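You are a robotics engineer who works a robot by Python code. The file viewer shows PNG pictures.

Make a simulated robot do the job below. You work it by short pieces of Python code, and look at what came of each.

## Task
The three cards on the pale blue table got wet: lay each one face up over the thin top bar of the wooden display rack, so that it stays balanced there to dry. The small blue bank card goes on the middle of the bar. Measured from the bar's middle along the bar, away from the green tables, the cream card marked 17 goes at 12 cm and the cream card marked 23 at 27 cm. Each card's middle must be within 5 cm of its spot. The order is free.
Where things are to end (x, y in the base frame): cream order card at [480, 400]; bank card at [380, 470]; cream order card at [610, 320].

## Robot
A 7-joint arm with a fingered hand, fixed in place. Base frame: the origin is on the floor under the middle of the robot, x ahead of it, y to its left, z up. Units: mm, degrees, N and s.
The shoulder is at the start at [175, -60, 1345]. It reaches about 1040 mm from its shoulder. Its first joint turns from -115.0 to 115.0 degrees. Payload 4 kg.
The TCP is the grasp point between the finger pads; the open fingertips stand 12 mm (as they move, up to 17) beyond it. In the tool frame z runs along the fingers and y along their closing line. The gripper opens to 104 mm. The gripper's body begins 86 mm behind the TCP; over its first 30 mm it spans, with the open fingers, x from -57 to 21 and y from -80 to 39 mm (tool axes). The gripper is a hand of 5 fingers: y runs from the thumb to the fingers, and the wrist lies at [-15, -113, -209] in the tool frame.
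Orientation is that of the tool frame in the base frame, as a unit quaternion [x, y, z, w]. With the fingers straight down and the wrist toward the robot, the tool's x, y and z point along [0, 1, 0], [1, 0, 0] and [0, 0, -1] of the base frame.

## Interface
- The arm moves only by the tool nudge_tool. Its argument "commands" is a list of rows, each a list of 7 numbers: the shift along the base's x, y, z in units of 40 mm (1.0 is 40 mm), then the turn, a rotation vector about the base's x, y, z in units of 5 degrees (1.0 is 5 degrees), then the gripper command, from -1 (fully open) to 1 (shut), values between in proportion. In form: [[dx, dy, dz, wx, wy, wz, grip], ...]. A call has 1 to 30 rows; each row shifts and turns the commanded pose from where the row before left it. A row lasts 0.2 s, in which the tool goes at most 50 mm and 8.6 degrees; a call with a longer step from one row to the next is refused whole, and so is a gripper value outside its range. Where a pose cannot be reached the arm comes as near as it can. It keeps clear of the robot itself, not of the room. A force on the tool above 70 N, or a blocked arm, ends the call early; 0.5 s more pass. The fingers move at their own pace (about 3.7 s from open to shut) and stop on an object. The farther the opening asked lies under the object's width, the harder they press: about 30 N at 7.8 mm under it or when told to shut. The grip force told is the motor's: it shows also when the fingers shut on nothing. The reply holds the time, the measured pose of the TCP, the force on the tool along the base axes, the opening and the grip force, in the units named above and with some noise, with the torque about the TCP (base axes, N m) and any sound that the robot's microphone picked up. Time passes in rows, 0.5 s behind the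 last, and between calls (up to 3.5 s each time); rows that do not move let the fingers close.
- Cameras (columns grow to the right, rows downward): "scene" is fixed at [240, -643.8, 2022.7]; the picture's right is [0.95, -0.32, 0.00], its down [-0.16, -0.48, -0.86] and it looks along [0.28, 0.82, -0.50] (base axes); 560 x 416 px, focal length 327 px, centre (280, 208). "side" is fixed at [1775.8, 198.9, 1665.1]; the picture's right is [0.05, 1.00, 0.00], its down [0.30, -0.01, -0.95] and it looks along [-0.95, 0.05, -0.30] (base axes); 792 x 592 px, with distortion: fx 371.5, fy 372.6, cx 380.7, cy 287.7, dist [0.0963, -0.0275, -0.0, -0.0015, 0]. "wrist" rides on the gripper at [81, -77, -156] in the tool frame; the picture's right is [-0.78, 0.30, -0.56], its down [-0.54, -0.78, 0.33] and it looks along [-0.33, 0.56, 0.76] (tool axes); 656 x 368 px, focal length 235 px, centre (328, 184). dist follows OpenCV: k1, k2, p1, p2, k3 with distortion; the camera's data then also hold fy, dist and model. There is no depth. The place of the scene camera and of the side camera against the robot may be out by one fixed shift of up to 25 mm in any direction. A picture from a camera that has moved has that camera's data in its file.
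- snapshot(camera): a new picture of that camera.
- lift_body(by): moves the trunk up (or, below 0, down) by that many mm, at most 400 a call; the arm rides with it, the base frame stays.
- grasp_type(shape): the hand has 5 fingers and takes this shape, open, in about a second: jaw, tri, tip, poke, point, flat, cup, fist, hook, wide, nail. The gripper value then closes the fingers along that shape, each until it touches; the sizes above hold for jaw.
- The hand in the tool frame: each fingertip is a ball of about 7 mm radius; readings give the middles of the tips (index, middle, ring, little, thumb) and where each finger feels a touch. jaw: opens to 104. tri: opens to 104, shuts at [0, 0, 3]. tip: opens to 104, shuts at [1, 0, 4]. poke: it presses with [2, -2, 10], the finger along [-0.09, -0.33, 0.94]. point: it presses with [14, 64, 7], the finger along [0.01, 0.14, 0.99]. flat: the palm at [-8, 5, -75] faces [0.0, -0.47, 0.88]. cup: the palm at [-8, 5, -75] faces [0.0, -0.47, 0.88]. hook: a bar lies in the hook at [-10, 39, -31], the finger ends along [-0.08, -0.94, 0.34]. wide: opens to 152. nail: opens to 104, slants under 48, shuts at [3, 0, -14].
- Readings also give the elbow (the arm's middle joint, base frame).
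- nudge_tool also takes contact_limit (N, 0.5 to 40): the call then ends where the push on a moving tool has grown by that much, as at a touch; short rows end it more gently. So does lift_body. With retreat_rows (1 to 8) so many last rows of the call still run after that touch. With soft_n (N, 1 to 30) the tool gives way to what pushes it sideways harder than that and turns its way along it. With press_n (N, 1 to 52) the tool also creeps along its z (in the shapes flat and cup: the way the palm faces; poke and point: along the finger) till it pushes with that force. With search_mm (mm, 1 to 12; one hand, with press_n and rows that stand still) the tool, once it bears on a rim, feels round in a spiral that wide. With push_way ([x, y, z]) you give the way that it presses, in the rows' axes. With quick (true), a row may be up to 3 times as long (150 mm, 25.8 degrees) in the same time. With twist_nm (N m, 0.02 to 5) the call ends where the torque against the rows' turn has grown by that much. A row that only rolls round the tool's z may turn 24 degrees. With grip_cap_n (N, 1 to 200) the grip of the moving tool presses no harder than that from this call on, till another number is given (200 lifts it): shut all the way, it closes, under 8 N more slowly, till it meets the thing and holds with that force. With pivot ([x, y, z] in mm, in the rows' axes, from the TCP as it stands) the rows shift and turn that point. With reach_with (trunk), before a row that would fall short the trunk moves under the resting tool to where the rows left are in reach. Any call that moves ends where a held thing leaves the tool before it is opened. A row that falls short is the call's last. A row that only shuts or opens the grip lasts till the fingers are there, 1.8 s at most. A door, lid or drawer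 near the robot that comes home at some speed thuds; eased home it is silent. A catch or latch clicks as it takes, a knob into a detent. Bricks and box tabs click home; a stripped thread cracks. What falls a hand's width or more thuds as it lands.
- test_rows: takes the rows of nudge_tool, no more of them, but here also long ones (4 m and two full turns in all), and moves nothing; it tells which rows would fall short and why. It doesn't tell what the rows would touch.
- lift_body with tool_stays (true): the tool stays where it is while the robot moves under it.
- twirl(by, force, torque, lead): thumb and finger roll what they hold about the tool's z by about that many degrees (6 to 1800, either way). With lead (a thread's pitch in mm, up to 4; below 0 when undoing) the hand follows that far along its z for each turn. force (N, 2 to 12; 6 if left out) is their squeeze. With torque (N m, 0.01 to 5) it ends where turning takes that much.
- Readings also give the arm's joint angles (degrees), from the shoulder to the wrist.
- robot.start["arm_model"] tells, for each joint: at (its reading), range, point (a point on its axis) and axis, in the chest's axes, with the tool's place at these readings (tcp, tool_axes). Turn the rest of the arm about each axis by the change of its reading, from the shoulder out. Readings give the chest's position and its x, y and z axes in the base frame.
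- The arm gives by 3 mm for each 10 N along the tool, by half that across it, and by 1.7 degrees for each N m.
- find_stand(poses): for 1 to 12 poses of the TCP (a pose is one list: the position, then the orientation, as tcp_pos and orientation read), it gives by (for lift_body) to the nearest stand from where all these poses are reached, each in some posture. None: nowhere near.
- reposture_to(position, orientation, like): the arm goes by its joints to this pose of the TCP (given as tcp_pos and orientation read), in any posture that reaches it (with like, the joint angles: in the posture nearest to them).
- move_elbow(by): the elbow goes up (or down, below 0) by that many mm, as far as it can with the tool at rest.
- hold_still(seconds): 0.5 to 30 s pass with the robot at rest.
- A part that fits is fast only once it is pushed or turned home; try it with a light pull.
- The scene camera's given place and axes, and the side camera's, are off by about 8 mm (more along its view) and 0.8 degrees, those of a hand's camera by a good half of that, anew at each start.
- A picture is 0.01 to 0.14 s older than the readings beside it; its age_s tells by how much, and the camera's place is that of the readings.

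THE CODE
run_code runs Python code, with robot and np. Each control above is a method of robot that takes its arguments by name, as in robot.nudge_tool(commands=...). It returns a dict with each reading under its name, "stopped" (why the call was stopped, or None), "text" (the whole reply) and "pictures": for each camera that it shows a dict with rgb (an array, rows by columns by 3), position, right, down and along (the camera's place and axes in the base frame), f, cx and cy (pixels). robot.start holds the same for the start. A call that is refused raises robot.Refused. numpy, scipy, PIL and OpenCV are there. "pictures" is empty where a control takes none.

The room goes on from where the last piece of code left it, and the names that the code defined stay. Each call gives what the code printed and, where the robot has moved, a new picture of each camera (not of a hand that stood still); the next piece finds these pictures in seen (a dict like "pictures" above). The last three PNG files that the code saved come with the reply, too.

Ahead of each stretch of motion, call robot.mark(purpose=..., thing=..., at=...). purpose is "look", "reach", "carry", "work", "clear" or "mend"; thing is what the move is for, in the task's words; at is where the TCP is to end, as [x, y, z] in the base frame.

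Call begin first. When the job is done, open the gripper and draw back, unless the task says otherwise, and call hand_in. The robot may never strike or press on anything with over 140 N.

Request:
begin()

```text
The code runs in /workdir/runs/start0.
time_s: 0.0
tcp_pos: [921.6, -110.7, 1294.7]
orientation: [0.708, 0.706, 0.0, 0.0]
force: [0.3, -0.9, 0.5]
moment: [0.0, 0.0, 0.03]
opening: 103.7
gripper_force: 0.0
shape: jaw
fingertips: [[5.7, 57.4, 3.5], [-10.9, 58.8, 3.4], [-27.8, 58.7, -0.1], [-44.1, 56.5, -19.1], [0.0, -59.2, 2.0]]
joint angles: [15.6, 38.2, 15.3, 82.3, -13.6, 23.9, 4.1]
elbow: [460.3, -127.6, 1653.0]
trunk travel left (down, up): [-880.0, 30.0]
chest position: [175.7, -0.3, 1344.7]
chest axes: [[1.0, 0.0, -0.0009], [0.0, 1.0, 0.0004], [0.0009, -0.0004, 1.0]]
at 0 s; pictures: scene, wrist, side
```

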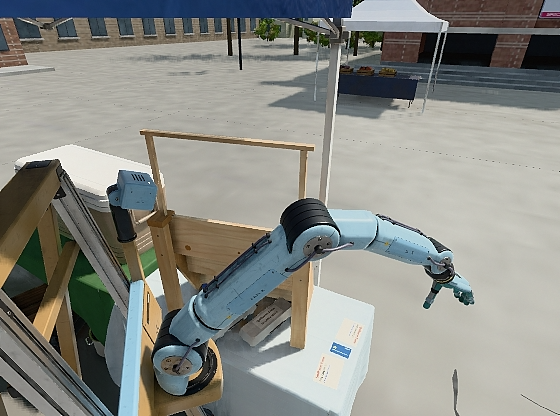

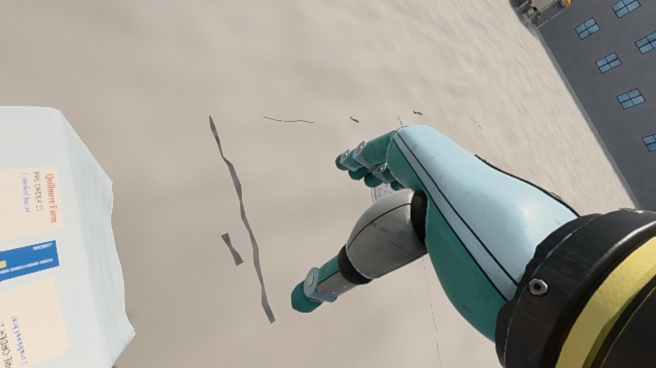

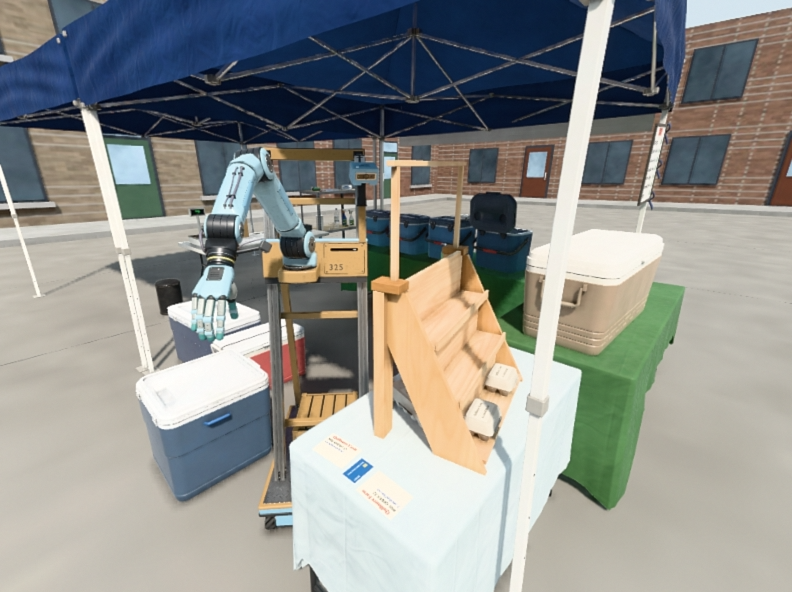

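```python
from PIL import Image
import json
s=robot.start
print({k:v for k,v in s.items() if k not in('pictures','text')})
for k,p in s['pictures'].items():
    print(k,{a:b for a,b in p.items() if a!='rgb'}, p['rgb'].shape)
def crop(p,box,sc,name):
    im=Image.fromarray(p['rgb']).crop(box)
    im=im.resize((int(im.width*sc),int(im.height*sc)),Image.LANCZOS); im.save(name)
P0=s['pictures']
crop(P0['side'],(280,400,440,540),7,'a.png')
crop(P0['scene'],(270,290,400,416),8,'b.png')
crop(P0['wrist'],(0,90,160,368),4,'c.png')
```

```text
{'stopped': None, 'time_s': 0.0, 'tcp_pos': [921.6, -110.7, 1294.7], 'orientation': [0.708, 0.706, 0.0, 0.0], 'force': [0.3, -0.9, 0.5], 'moment': [0.0, 0.0, 0.03], 'opening': 103.7, 'gripper_force': 0.0, 'shape': 'jaw', 'fingertips': [[5.7, 57.4, 3.5], [-10.9, 58.8, 3.4], [-27.8, 58.7, -0.1], [-44.1, 56.5, -19.1], [0.0, -59.2, 2.0]], 'joint angles': [15.6, 38.2, 15.3, 82.3, -13.6, 23.9, 4.1], 'elbow': [460.3, -127.6, 1653.0], 'trunk travel left (down, up)': [-880.0, 30.0], 'chest position': [175.7, -0.3, 1344.7], 'chest axes': [[1.0, 0.0, -0.0009], [0.0, 1.0, 0.0004], [0.0009, -0.0004, 1.0]], 'arm_model': {'at': [15.63, 38.17, 15.33, 82.33, -13.61, 23.94, 4.06], 'range': [[-112.0, 112.0], [-18.0, 155.0], [-147.0, 147.0], [2.0, 147.0], [-164.0, 164.0], [-115.0, 115.0], [-172.0, 172.0]], 'point': [[-1.1, -59.5, -99.5], [-1.2, -59.5, 0.5], [74.4, -80.7, 100.6], [282.9, -128.0, 310.3], [407.4, -131.5, 286.3], [630.9, -124.5, 162.3], [673.1, -124.6, 106.5]], 'axis': [[0.0009, -0.0004, -1.0], [0.2695, 0.963, -0.0001], [0.5945, -0.1663, 0.7867], [0.0596, 0.9848, 0.1631], [0.8741, 0.0275, -0.485], [-0.0556, 0.9975, -0.0437], [0.603, -0.0013, -0.7977]], 'slides': [False, False, False, False, False, False, False], 'tcp': [744.7, -109.8, -46.7], 'tool_axes':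 [[0.0009, 1.0, -0.001], [1.0, -0.0009, 0.0015], [0.0015, -0.001, -1.0]]}}
scene {'position': array([ 240. , -643.8, 2022.7]), 'right': array([ 0.9479, -0.3186,  0.    ]), 'down': array([-0.16  , -0.4759, -0.8648]), 'along': array([ 0.2756,  0.8198, -0.502 ]), 'f': 327.4, 'cx': 280.0, 'cy': 208.0, 'age_s': 0.039} (416, 560, 3)
wrist {'position': array([ 844.3,  -30.5, 1451.8]), 'right': array([ 0.296 , -0.7763,  0.5565]), 'down': array([-0.777 , -0.5345, -0.3325]), 'along': array([ 0.5557, -0.3339, -0.7614]), 'f': 234.9, 'cx': 328.0, 'cy': 184.0, 'age_s': 0.043} (368, 656, 3)
side {'position': array([1775.8,  198.9, 1665.1]), 'right': array([0.0475, 0.9989, 0.    ]), 'down': array([ 0.2967, -0.0141, -0.9549]), 'along': array([-0.9538,  0.0454, -0.297 ]), 'f': 371.5, 'cx': 380.7, 'cy': 287.7, 'fy': 372.6, 'dist': array([ 0.0963, -0.0275, -0.    , -0.0015,  0.    ]), 'model': 'radial', 'age_s': 0.024} (592, 792, 3)
at 0 s; pictures: a.png, b.png, c.png
```

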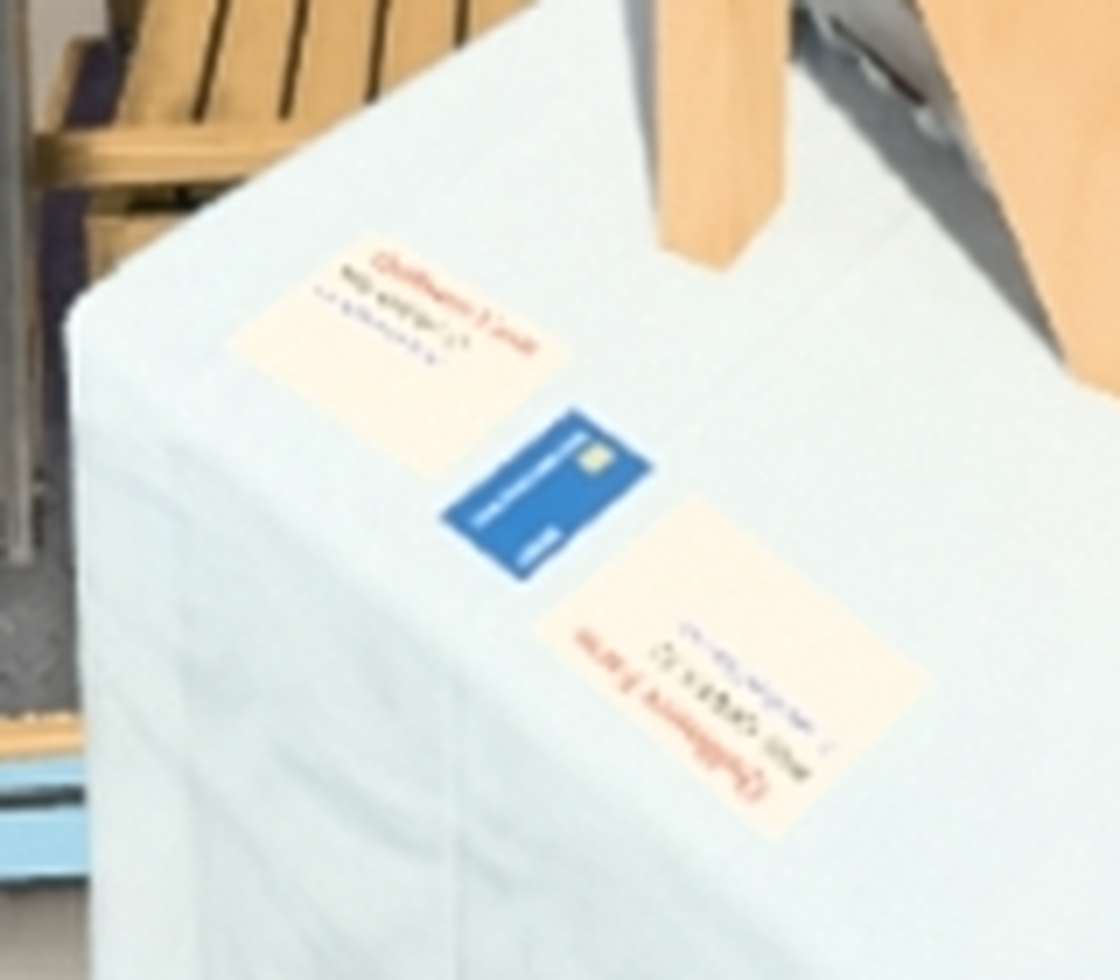

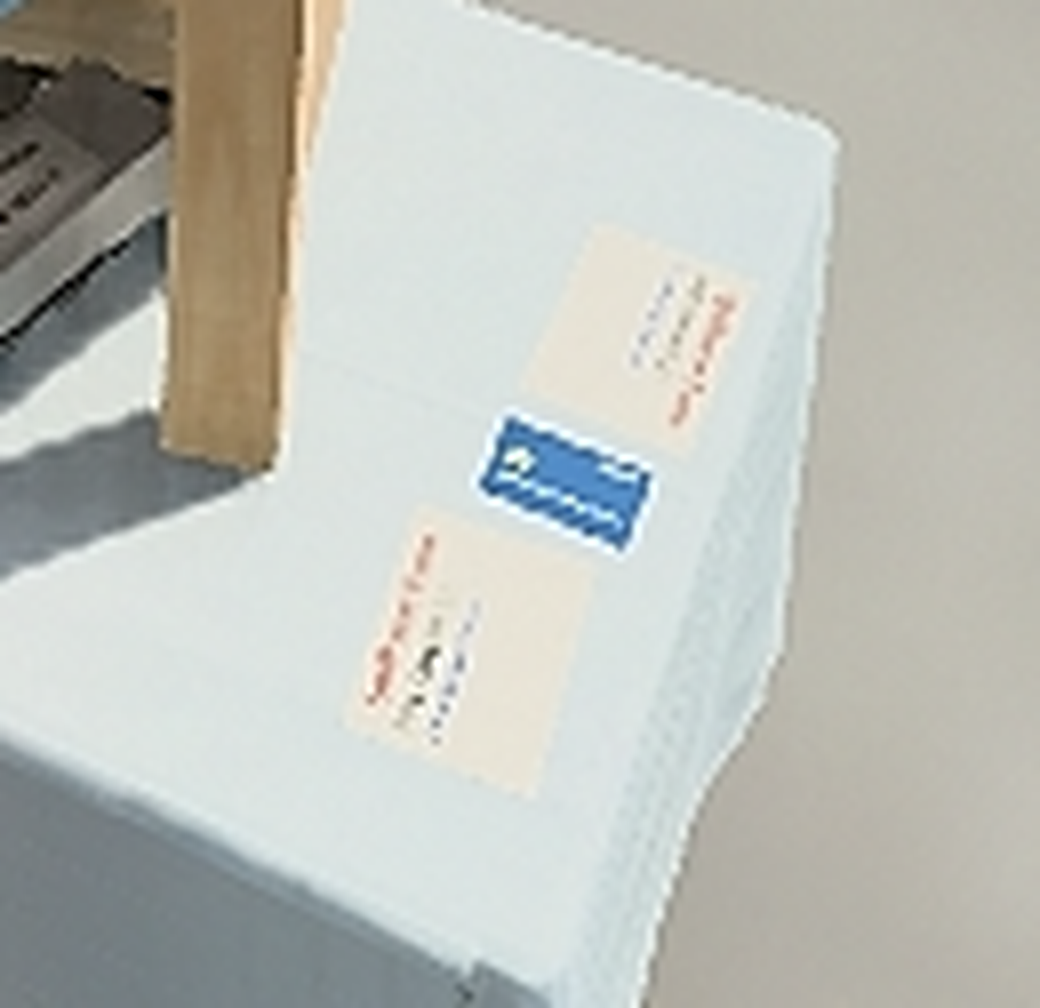

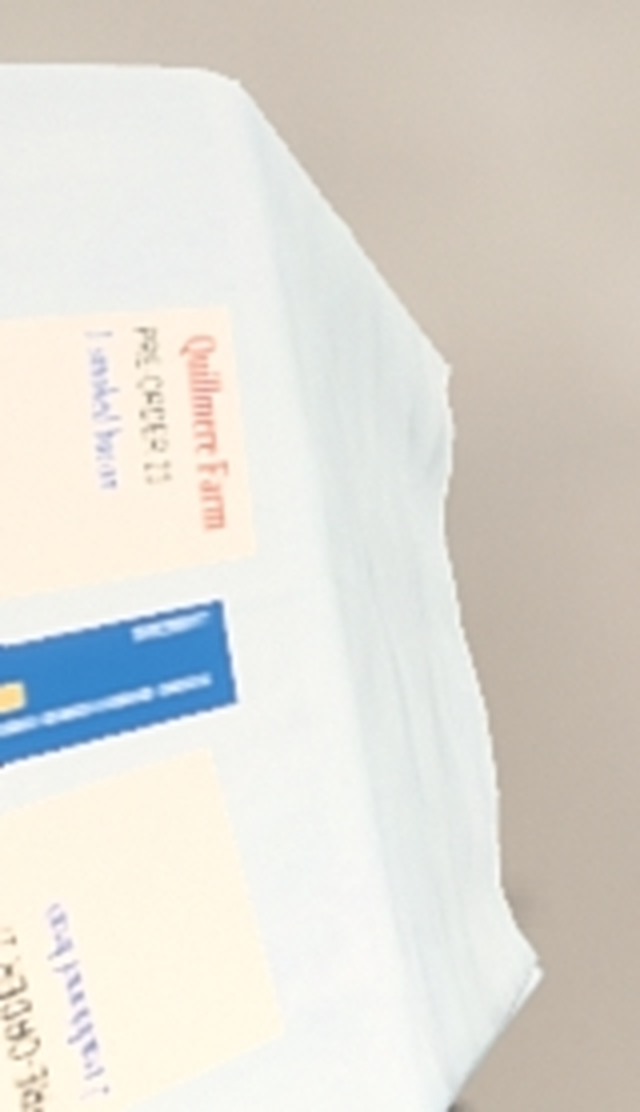

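```python
import cv2
from scipy.spatial.transform import Rotation as R
np.set_printoptions(precision=1,suppress=True,linewidth=160)
def ray(p,u,v):
    fx=p['f']; fy=p.get('fy',fx)
    if 'dist' in p:
        K=np.array([[fx,0,p['cx']],[0,fy,p['cy']],[0,0,1]])
        x,y=cv2.undistortPoints(np.array([[[u,v]]],float),K,np.array(p['dist'],float))[0,0]
    else:
        x,y=(u-p['cx'])/fx,(v-p['cy'])/fy
    d=np.array(p['along'])+x*np.array(p['right'])+y*np.array(p['down'])
    return np.array(p['position'],float),d/np.linalg.norm(d)
def proj(p,X):
    X=np.atleast_2d(X)-np.array(p['position'])
    z=X@np.array(p['along']); x=X@np.array(p['right'])/z; y=X@np.array(p['down'])/z
    if 'dist' in p:
        k1,k2,p1,p2,k3=p['dist']; r2=x*x+y*y; k=1+k1*r2+k2*r2**2+k3*r2**3
        x,y=x*k+2*p1*x*y+p2*(r2+2*x*x), y*k+p1*(r2+2*y*y)+2*p2*x*y
    return np.c_[p['cx']+p['f']*x,p['cy']+p.get('fy',p['f'])*y]
def tri(rs):
    A=np.zeros((3,3));b=np.zeros(3)
    for o,d in rs:
        M=np.eye(3)-np.outer(d,d);A+=M;b+=M@o
    X=np.linalg.solve(A,b)
    return X,[float(round(np.linalg.norm(np.cross(X-o,d)),1)) for o,d in rs]
def onz(p,u,v,z):
    o,d=ray(p,u,v); return o+d*(z-o[2])/d[2]
def cp(box,sc,x,y): return box[0]+x/sc-0.5, box[1]+y/sc-0.5
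sd=lambda x,y: cp((280,400),7,x,y)
sn=lambda x,y: cp((270,290),8,x,y)
wr=lambda x,y: cp((0,90),4,x,y)
pts={'b1':(sd(573,406),sn(478,488),None),'b2':(sd(655,467),sn(508,415),None),'b3':(sd(523,582),sn(655,467),wr(222,600)),'b4':(sd(438,516),sn(627,552),wr(237,702)),
'A1':(sd(362,230),sn(343,722),None),'A2':(sd(575,350),sn(420,503),None),'A3':(sd(437,480),sn(597,562),wr(210,748)),'A4':(sd(222,347),sn(535,800),wr(285,1032)),
'B1':(sd(692,490),sn(522,385),None),'B2':(sd(932,686),sn(603,220),None),'B3':(sd(780,843),sn(757,283),wr(230,305)),'B4':(sd(530,627),sn(688,458),wr(255,552))}
T={}
for k,(a,b,c) in pts.items():
    rs=[ray(P0['side'],*a),ray(P0['scene'],*b)]
    X,e=tri(rs);T[k]=X
    print(k,X,e, tri(rs+[ray(P0['wrist'],*c)]) if c else '')
for g in 'bAB':
    print(g,[round(np.linalg.norm(T[g+str(i+1)]-T[g+str((i+1)%4+1)]),1) for i in range(4)])
crop(P0['side'],(360,140,490,300),7,'a.png')
crop(P0['scene'],(125,115,330,230),6,'b.png')
```

```text
b1 [742.9 179.3 752.4] [5.8, 5.8] 
b2 [780.6 217.4 751. ] [5.6, 5.6] 
b3 [842.5 158.9 752.1] [4.8, 4.8] (array([849.6, 165.2, 754.8]), [5.9, 11.9, 13.5])
b4 [802.5 119.  750.2] [5.6, 5.6] (array([811.2, 127.1, 752.4]), [7.7, 14.2, 16.6])
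A1 [617.2  72.3 757.2] [2.7, 2.7] 
A2 [708.  180.1 753.8] [5.9, 5.9] 
A3 [783.5 117.6 752. ] [5.5, 5.5] (array([791.4, 124.3, 753.6]), [7.2, 12.4, 14.0])
A4 [692.    9.1 752.3] [4.2, 4.2] (array([700. ,  18.3, 750.9]), [9.6, 12.1, 16.8])
B1 [796.8 233.2 752.1] [6.4, 6.4] 
B2 [901.2 329.2 748. ] [6.5, 6.5] 
B3 [967.1 259.8 745. ] [7.5, 7.5] (array([974.5, 264.6, 750.7]), [5.9, 14.8, 13.8])
B4 [864.  161.3 749.1] [6.0, 6.0] (array([872.5, 168.7, 752.9]), [6.8, 14.6, 16.2])
b [np.float64(53.7), np.float64(85.2), np.float64(56.5), np.float64(84.9)]
A [np.float64(141.0), np.float64(98.1), np.float64(141.9), np.float64(98.0)]
B [np.float64(141.8), np.float64(95.7), np.float64(142.6), np.float64(98.5)]
at 0 s; pictures: a.png, b.png
```

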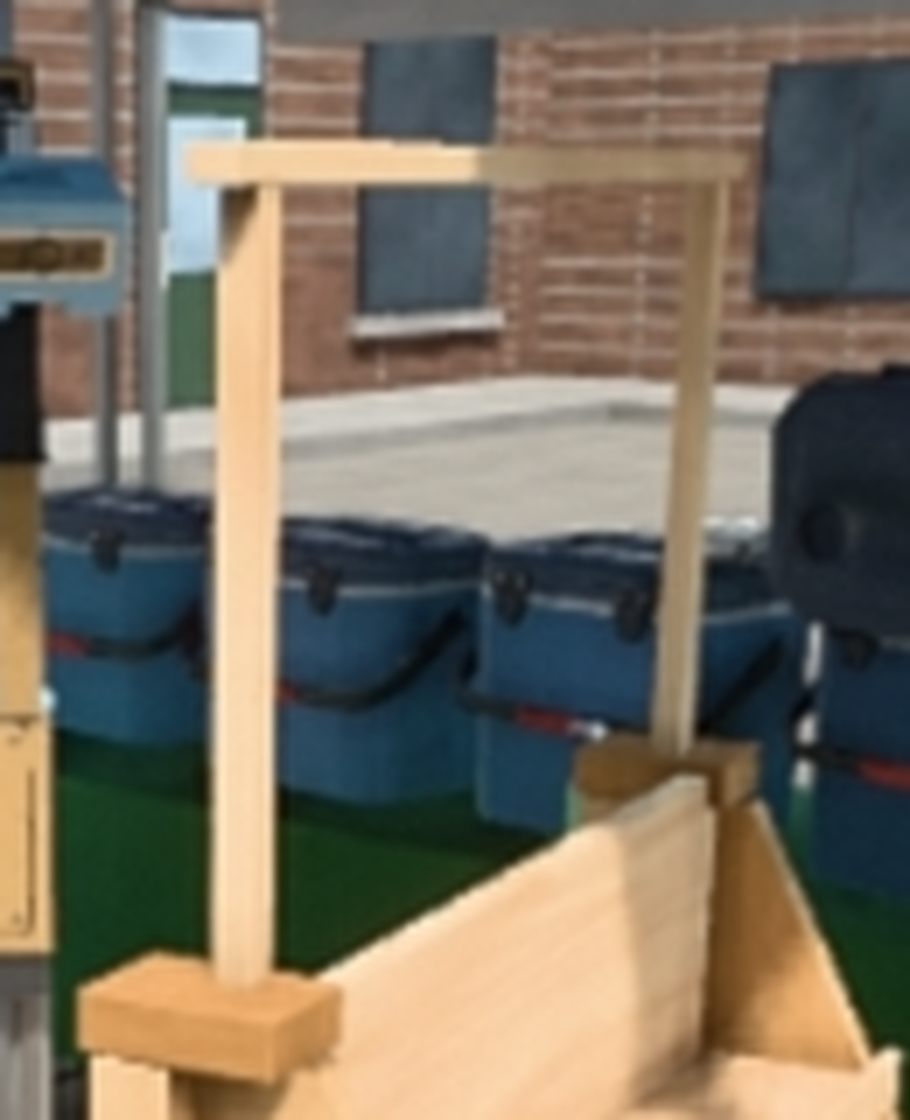

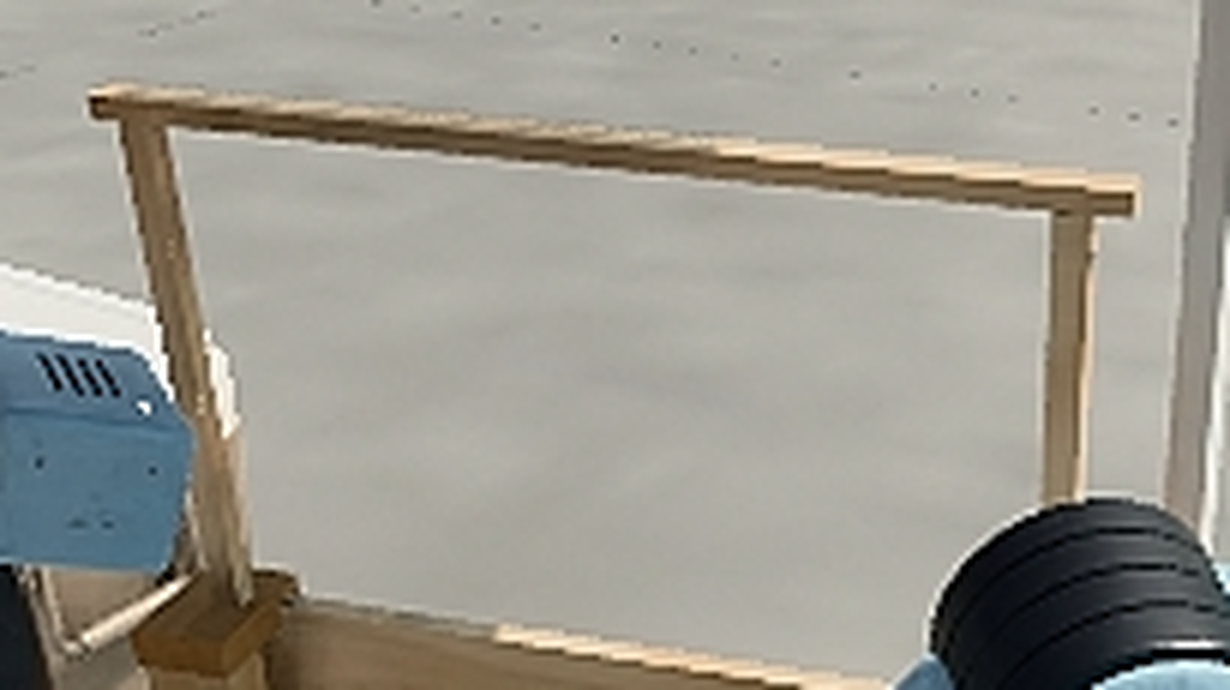

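```python
sd2=lambda x,y: cp((360,140),7,x,y)
sn2=lambda x,y: cp((125,115),6,x,y)
for n,a,b in [('near end top robot side',sd2(188,143),sn2(1134,193)),('near end bottom robot side',sd2(188,183),sn2(1133,216)),('far end top far side',sd2(745,150),sn2(103,85)),('post near top',sd2(250,186),sn2(1075,210)),('post far top',sd2(707,182),sn2(143,122))]:
    print(n,tri([ray(P0['side'],*a),ray(P0['scene'],*b)]))
# table corners
print(tri([ray(P0['side'],*sd(72,305)),ray(P0['scene'],*sn(555,985))]))
for z in (750,):
    print('edge',onz(P0['scene'],*sn(555,985),z),onz(P0['scene'],*sn(825,135),z),onz(P0['side'],*sd(72,315),z),onz(P0['side'],*sd(870,975),z),onz(P0['wrist'],*wr(235,85),z),onz(P0['wrist'],*wr(420,1100),z))
print('leg',tri([ray(P0['side'],*sd(722,272)),ray(P0['scene'],*sn(272,470))]))
for k in ['b3','b4','A3','A4','B3','B4']: print(k,onz(P0['wrist'],*pts[k][2],750),onz(P0['wrist'],*pts[k][2],760))
crop(P0['side'],(150,100,650,592),2.2,'a.png')
crop(P0['scene'],(0,0,560,416),2.2,'b.png')
```

```text
near end top robot side (array([ 655.9,  264.4, 1682.8]), [11.6, 11.6])
near end bottom robot side (array([ 656.1,  264.7, 1668.9]), [10.6, 10.6])
far end top far side (array([ 139.1,  628.7, 1688.7]), [13.5, 13.5])
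post near top (array([ 634. ,  291.4, 1666.8]), [11.8, 11.8])
post far top (array([ 158.8,  602.3, 1671.4]), [13.1, 13.1])
(array([659.5, -71. , 752.7]), [6.3, 6.3])
edge [662.5 -76.  750. ] [1068.1  336.3  750. ] [658.8 -65.4 750. ] [1020.4  295.3  750. ] [1092.2  361.5  750. ] [697.7 -33.2 750. ]
leg (array([643.1, 248.1, 735.6]), [14.9, 14.9])
b3 [857.6 178.2 750. ] [857.4 175.2 760. ]
b4 [820.4 141.8 750. ] [820.8 139.3 760. ]
A3 [799.8 136.4 750. ] [800.4 134.  760. ]
A4 [708.8  32.7 750. ] [710.8  31.8 760. ]
B3 [984.2 276.8 750. ] [982.2 272.4 760. ]
B4 [882.1 183.4 750. ] [881.6 180.4 760. ]
at 0 s; pictures: a.png, b.png
```

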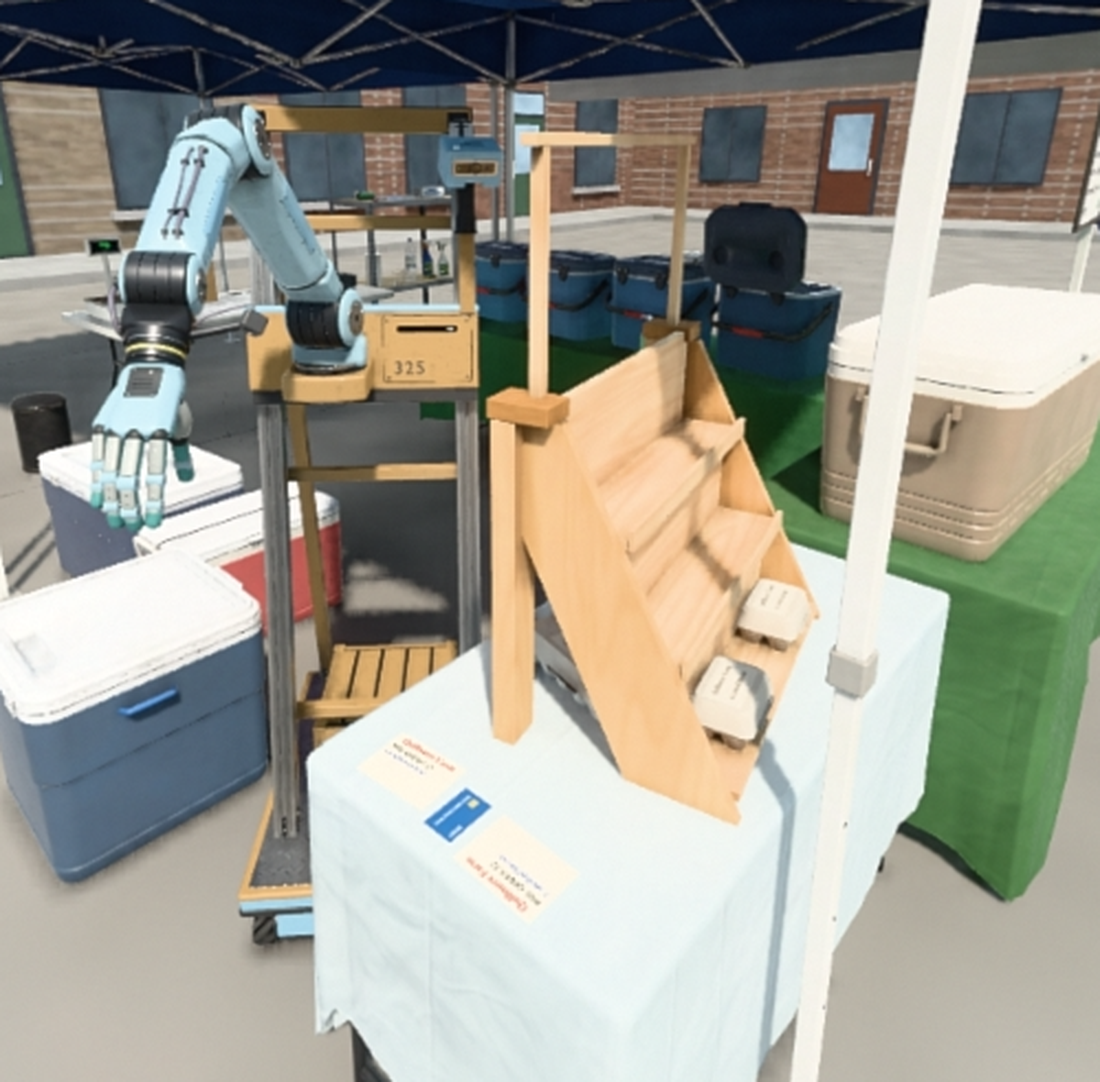

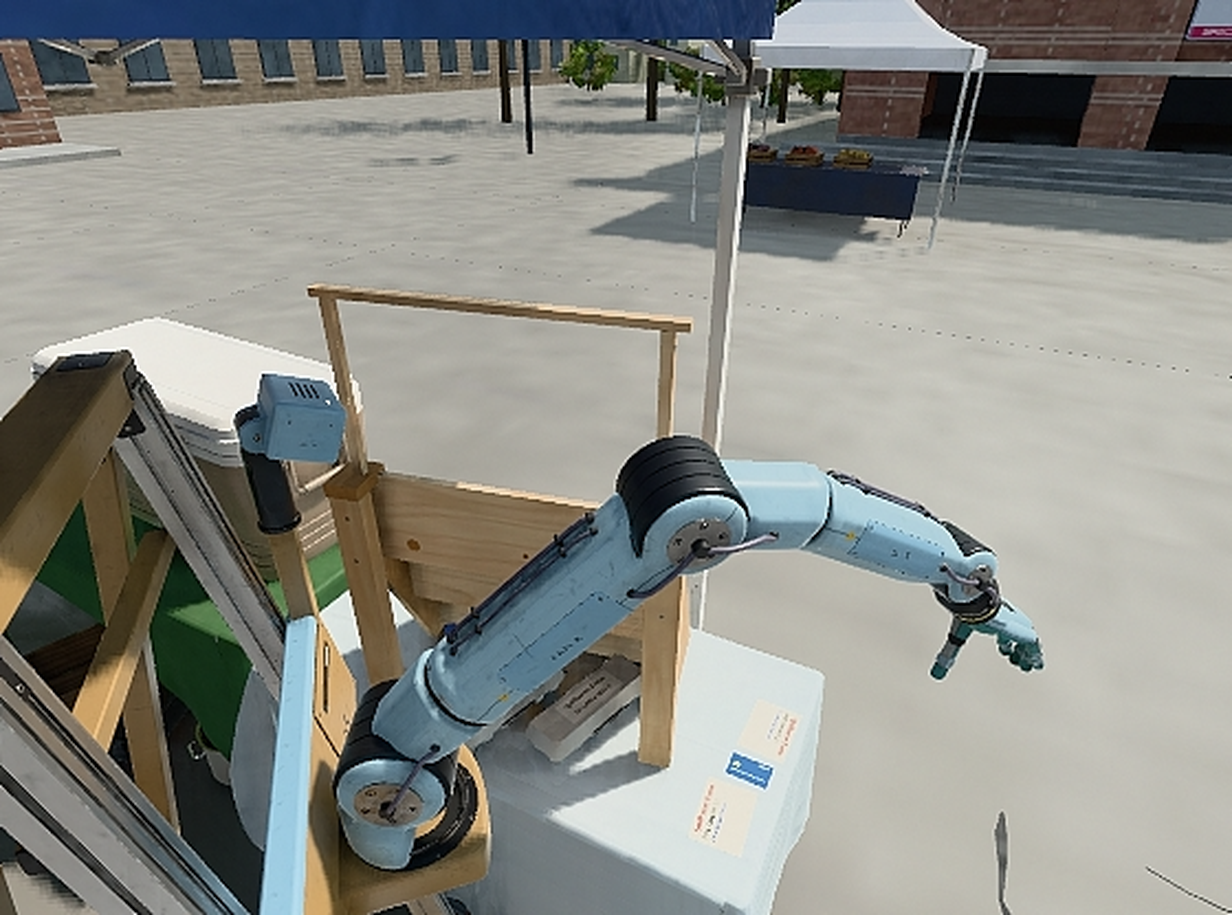

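```python
from scipy.optimize import least_squares
am=s['arm_model']; q0=np.array(am['at']); PT=np.array(am['point']); AX=np.array(am['axis']); AX/=np.linalg.norm(AX,axis=1)[:,None]
RNG=np.array(am['range']); TC=np.array(am['tcp']); TA=np.array(am['tool_axes']).T
def fk(q,cz):
    Rm=np.eye(3);t=np.zeros(3);ps=[]
    for i in range(7):
        ps.append(Rm@PT[i]+t)
        Ri=R.from_rotvec(AX[i]*np.radians(q[i]-q0[i])).as_matrix()
        t=Rm@(PT[i]-Ri@PT[i])+t; Rm=Rm@Ri
    c=np.array([175.7,-0.3,cz])
    return Rm@TC+t+c, Rm@TA, np.array(ps)+c
def ori(az,pitch,roll=0):
    # fingers along azimuth az, pitched down by pitch; fingers above the thumb
    a,p=np.radians([az,pitch])
    z=np.array([np.cos(a)*np.cos(p),np.sin(a)*np.cos(p),-np.sin(p)]); x=np.array([-np.sin(a),np.cos(a),0]); y=np.cross(z,x)
    return np.c_[x,y,z]@R.from_euler('z',roll,degrees=True).as_matrix()
def ik(p,M,cz,qi,w=0.02):
    def f(q):
        P,Q,_=fk(q,cz)
        return np.r_[P-p,R.from_matrix(Q@M.T).as_rotvec()*300,w*(q-qi)]
    r=least_squares(f,np.clip(qi,RNG[:,0]+.1,RNG[:,1]-.1),bounds=(RNG[:,0],RNG[:,1]))
    return r.x,np.linalg.norm(r.fun[:6])
def pose(p,M): return [float(v) for v in p]+[float(v) for v in R.from_matrix(M).as_quat()]
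key={'dragA0':((715,110,754),ori(45,90)),'dragA1':((625,20,754),ori(45,90)),'pinchE2':((580,-25,750),ori(45,0)),'up':((560,0,1000),ori(45,0)),'up2':((500,150,1400),ori(50,0)),
'bar17':((452,357,1686),ori(57,0)),'barb':((365,445,1686),ori(57,0)),'bar23':((582,277,1686),ori(57,0)),'dragB0':((900,265,754),ori(45,90)),'pinchE1':((740,-5,750),ori(110,0))}
for cz in (900,960,1050,1150):
    print('cz',cz); q=np.array([30,40,40,100,0,-20,0.])
    for k,(p,M) in key.items():
        q,e=ik(np.array(p,float),M,cz,q if k not in('dragB0',) else np.array([0,40,20,80,0,20,0.])); print('  ',k,q,round(e,1),fk(q,cz)[2][3])
print(robot.find_stand(poses=[pose(*v) for v in key.values()]))
for k,v in key.items(): print(k,robot.find_stand(poses=[pose(*v)])['text'])
```

```text
cz 900
   dragA0 [ 24.3  35.7  42.9 118.1 -19.1   3.8 -19.9] 0.0 [ 432.4 -146.3 1228.2]
   dragA1 [ 49.6  32.4  57.2 134.4 -23.7   0.1 -24.6] 0.0 [ 358.8 -224.9 1247.1]
   pinchE2 [  72.7   90.1   39.7  132.8 -106.8  -75.8  -23.3] 0.0 [ 324.7 -457.1  869.5]
   up [ 82.   63.5  72.1 147.  -79.9 -70.1 -12.1] 31.5 [ 265.4 -435.7 1078.7]
   up2 [ 93.2  45.1 147.  125.8  -7.7 -34.5 -18.8] 0.1 [ 180.6 -336.8 1223.9]
   bar17 [ 87.1   5.8 147.   60.2  12.8  -2.4 -17.1] 0.1 [ 196.2  -67.9 1325.8]
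   barb [ 74.2  -1.4 147.   53.8  77.9 -13.4 -86.6] 0.1 [ 183.   -11.7 1323.6]
   bar23 [ 38.2  15.3  96.6  52.1  66.6   8.5 -79.5] 0.0 [ 283.   -94.9 1310.8]
   dragB0 [ -5.2  54.6  27.1  70.8 -10.4  24.6 -21.7] 0.0 [ 537.5   -8.7 1117.4]
   pinchE1 [  45.1  112.    84.2   65.8   18.7   95.1 -103.4] 0.0 [ 479.2 -309.1  738.2]
cz 960
   dragA0 [ 18.4  40.8  35.2 118.9 -20.3  -3.7 -20.6] 0.0 [ 467.9 -133.3 1260.3]
   dragA1 [ 37.8  36.6  42.5 135.3 -28.2  -9.6 -22.9] 0.0 [ 408.9 -207.9 1283.7]
   pinchE2 [  64.8   92.    30.9  125.7 -107.9  -85.9  -25.5] 0.0 [ 373.3 -433.3  911.9]
   up [ 75.9  68.   59.2 147.  -86.6 -75.6 -19.2] 23.7 [ 305.4 -440.1 1100.5]
   up2 [ 96.   44.6 144.  134.5 -13.9 -43.2 -13.2] 0.0 [ 168.5 -335.3 1285.2]
   bar17 [ 79.6  13.3 147.   76.6  18.3 -14.2 -30.1] 0.0 [ 207.  -119.3 1381. ]
   barb [ 66.8   5.9 147.   71.4  45.9 -23.1 -60.6] 0.0 [ 198.2  -60.8 1385.7]
   bar23 [ 42.2  30.7 122.8  70.1  31.7  -8.3 -68. ] 0.0 [ 343.2 -168.  1336.3]
   dragB0 [ -5.3  59.2  26.6  71.6 -12.1  19.5 -21.8] 0.0 [ 553.6   -6.5 1147. ]
   pinchE1 [  41.9  115.5   82.3   57.6   17.1  101.1 -106.1] 0.0 [ 484.3 -284.4  773.5]
cz 1050
   dragA0 [ 12.4  50.5  27.  117.5 -19.9 -13.2 -24. ] 0.0 [ 520.  -117.1 1292.9]
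   dragA1 [ 25.8  46.8  27.2 133.6 -28.3 -21.9 -26.7] 0.0 [ 482.4 -188.1 1315.2]
   pinchE2 [  53.2   97.7   20.5  113.2 -106.7  -99.8  -27.4] 0.0 [ 434.4 -384.   957.1]
   up [ 58.   67.1  33.9 146.1 -91.8 -95.9 -30.1] 0.0 [ 407.1 -390.2 1185.1]
   up2 [-10.4 -18.    0.1 145.4 -30.9 -85.5  31. ] 22.9 [  82.7  -76.4 1466. ]
   bar17 [-16.2 -17.4  24.7  95.5 -18.3 -30.2  32.2] 0.0 [  81.   -69.3 1465.9]
   barb [ -6.1 -18.   48.   90.9  10.6 -25.9   3.7] 0.0 [  66.   -41.4 1461.9]
   bar23 [  1.1  -9.3  22.4  89.8 -39.5 -42.6  57.7] 0.0 [ 142.1  -43.8 1474.8]
   dragB0 [ -5.9  67.3  25.9  70.  -14.6  13.4 -22.1] 0.0 [ 575.6   -1.  1181. ]
   pinchE1 [  32.3  120.4   79.7   37.4   18.1  113.9 -110.1] 0.0 [ 501.6 -220.4  830.1]
cz 1150
   dragA0 [  8.9  62.9  22.  112.4 -20.4 -20.8 -27.2] 0.0 [ 566.2 -106.1 1311.1]
   dragA1 [ 19.8  60.7  19.1 128.  -28.2 -31.2 -30.9] 0.0 [ 544.1 -178.7 1325.5]
   pinchE2 [  42.8  107.2   12.6   96.7 -102.  -112.1  -25.9] 0.0 [ 469.2 -320.7  988. ]
   up [  45.3   77.3   18.9  136.2  -97.5 -107.4  -35.8] 0.0 [ 480.5 -350.5 1207.2]
   up2 [ 78.8  45.8 112.5 147.  -36.9 -62.2 -14.3] 53.3 [ 267.1 -340.1 1457.5]
   bar17 [ 74.1  23.3 144.6 112.4   6.2 -42.8 -24.5] 0.0 [ 233.9 -185.8 1553. ]
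   barb [ 63.5  14.3 147.  107.7  21.6 -50.  -37.7] 0.0 [ 225.8 -114.9 1569.7]
   bar23 [ 51.7  43.3 125.4 106.6  -5.3 -32.  -37. ] 0.0 [ 369.6 -254.7 1475. ]
   dragB0 [ -6.6  78.   25.8  64.1 -16.9   9.2 -23.6] 0.0 [ 591.9    6.  1203.7]
   pinchE1 [  29.7  130.4   95.9   28.5    0.   115.  -110.2] 40.4 [ 477.  -186.7  878.9]
{'stopped': None, 'text': 'by: None', 'by': None, 'pictures': {}}
dragA0 by: 0.0
dragA1 by: 0.0
pinchE2 by: -200.0
up by: 0.0
up2 by: None
bar17 by: 0.0
barb by: 0.0
bar23 by: 0.0
dragB0 by: -300.0
pinchE1 by: -500.0
at 0 s; pictures: scene, wrist, side
```

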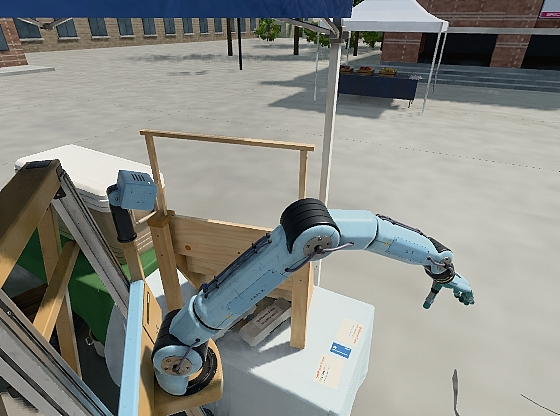

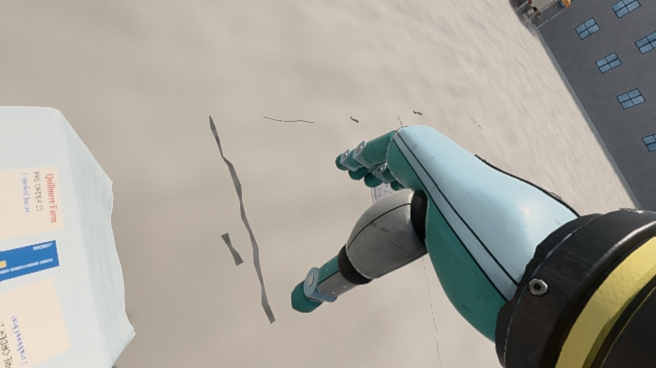

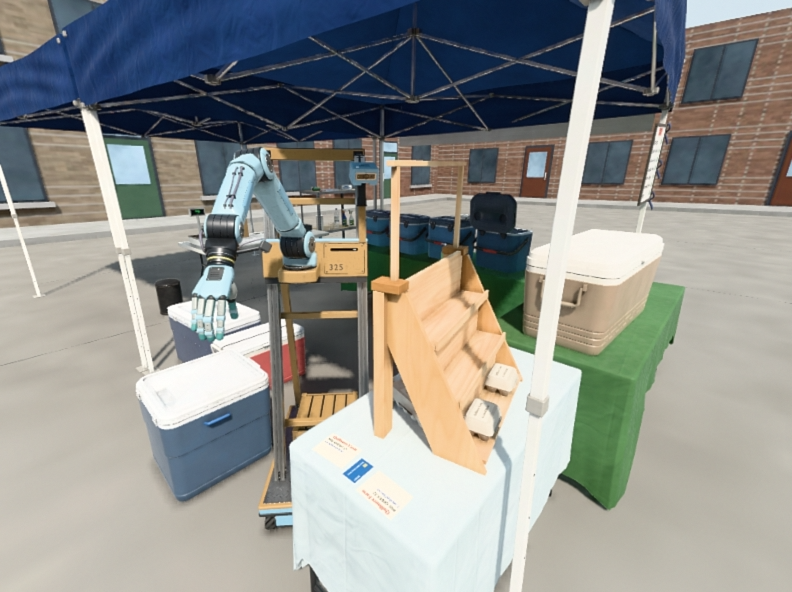

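```python
from scipy.interpolate import CubicSpline, PchipInterpolator
from scipy.spatial.transform import Slerp, RotationSpline
LOG=[]
last=s
def keep(r,name=None,show=True):
    global last
    last=r
    if name:
        pics=dict(r['pictures'])
        for c in ('scene','side','wrist'):
            if c not in pics: pics[c]=robot.snapshot(camera=c)['pictures'][c]
        V[name]=dict(pics=pics,p=np.array(r['tcp_pos']),M=R.from_quat(r['orientation']).as_matrix(),tips=np.array(r['fingertips']),r=r)
    if show: print(name,{k:v for k,v in r.items() if k not in('pictures','text','chest axes','shape','trunk travel left (down, up)')})
    return r
V={}
keep(s,'start',False)
def cur(): return np.array(last['tcp_pos'],float),R.from_quat(last['orientation']).as_matrix()
G=lambda w: float(np.clip(1-2*w/104,-1,1))
def path(wps,g,vmax=42,wmax=7,start=None,n=None,ramp=3):
    p0,M0=start if start is not None else cur()
    Ps=np.array([p0]+[np.array(w[0],float) for w in wps]); Rs=R.from_matrix([M0]+[w[1] for w in wps])
    d=[max(np.linalg.norm(Ps[i+1]-Ps[i])/vmax,np.degrees((Rs[i+1]*Rs[i].inv()).magnitude())/wmax,1e-3) for i in range(len(wps))]
    t=np.r_[0,np.cumsum(d)]
    sp=PchipInterpolator(t,Ps); sl=Slerp(t,Rs)
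    tt=np.linspace(0,t[-1],600); pp=sp(tt); rr=sl(tt)
    c=np.r_[0,np.cumsum(np.maximum(np.linalg.norm(np.diff(pp,axis=0),axis=1)/vmax,np.degrees((rr[1:]*rr[:-1].inv()).magnitude())/wmax))]
    def prof(n):
        i=np.arange(n); return np.minimum(1,np.minimum(i+1,n-i)/(ramp+0.0)) if ramp else np.ones(n)
    if n is None:
        n=1
        while prof(n).sum()<c[-1]: n+=1
    u=np.r_[0,np.cumsum(prof(n))]; u=u/u[-1]*c[-1]
    ts=np.clip(np.interp(u,c,tt),0,t[-1]); P=sp(ts); Q=sl(ts)
    gs=np.full(n,g) if np.isscalar(g) else np.interp(ts[1:],t,g)
    return [[*map(float,(P[i+1]-P[i])/40),*map(float,np.degrees((Q[i+1]*Q[i].inv()).as_rotvec())/5),float(gs[i])] for i in range(n)]
rows=path([((715,108,1250),ori(45,90))],G(40))
print(len(rows),robot.test_rows(commands=rows))
robot.mark(purpose='reach',thing='cream card marked 17',at=[715,108,765])
keep(robot.nudge_tool(commands=rows),'hi')
keep(robot.lift_body(by=-400),'overA')
for n,f in (('hi','a.png'),('overA','b.png')): crop(V[n]['pics']['wrist'],(0,0,656,368),2,f)
```

```text
10 {'stopped': None, 'text': 'every row is in reach\nfingertips at the last pose, as now bent (base frame): [[751.0, 153.0, 1249.0], [764.0, 142.0, 1248.0], [776.0, 130.0, 1252.0], [785.0, 118.0, 1271.0], [673.0, 66.0, 1250.0]]', 'every row is in reach': '', 'fingertips at the last pose, as now bent (base frame)': [[751.0, 153.0, 1249.0], [764.0, 142.0, 1248.0], [776.0, 130.0, 1252.0], [785.0, 118.0, 1271.0], [673.0, 66.0, 1250.0]], 'pictures': {}}
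hi {'stopped': None, 'time_s': 3.2, 'tcp_pos': [715.4, 108.8, 1251.9], 'orientation': [0.384, 0.923, -0.001, 0.0], 'force': [0.9, 0.6, -0.2], 'moment': [-0.02, 0.01, 0.0], 'opening': 40.3, 'gripper_force': 0.0, 'fingertips': [[6.5, 27.4, 4.4], [-11.1, 26.7, 4.1], [-27.6, 27.7, 0.0], [-42.7, 28.8, -12.3], [0.2, -28.1, 3.2]], 'joint angles': [29.6, 31.1, 49.6, 116.7, -14.0, 10.6, -22.8], 'elbow': [397.9, -154.4, 1694.9], "joints allow a turn about the tool's z of": [240.0, -190.0], 'chest position': [175.5, -0.1, 1344.7]}
overA {'stopped': None, 'time_s': 8.6, 'tcp_pos': [715.0, 109.8, 853.2], 'orientation': [0.384, 0.923, -0.001, 0.0], 'force': [1.1, -0.1, 0.0], 'moment': [0.01, -0.02, -0.03], 'opening': 40.3, 'gripper_force': 0.1, 'fingertips': [[6.5, 27.4, 4.4], [-11.1, 26.7, 4.1], [-27.6, 27.7, 0.0], [-42.7, 28.8, -12.3], [0.2, -28.1, 3.2]], 'joint angles': [37.0, 24.6, 57.0, 128.7, -12.4, 5.1, -21.4], 'elbow': [421.3, -149.5, 1320.1], 'chest position': [249.0, 0.7, 944.9]}
at 9 s; pictures: scene, wrist, side, a.png, b.png
```

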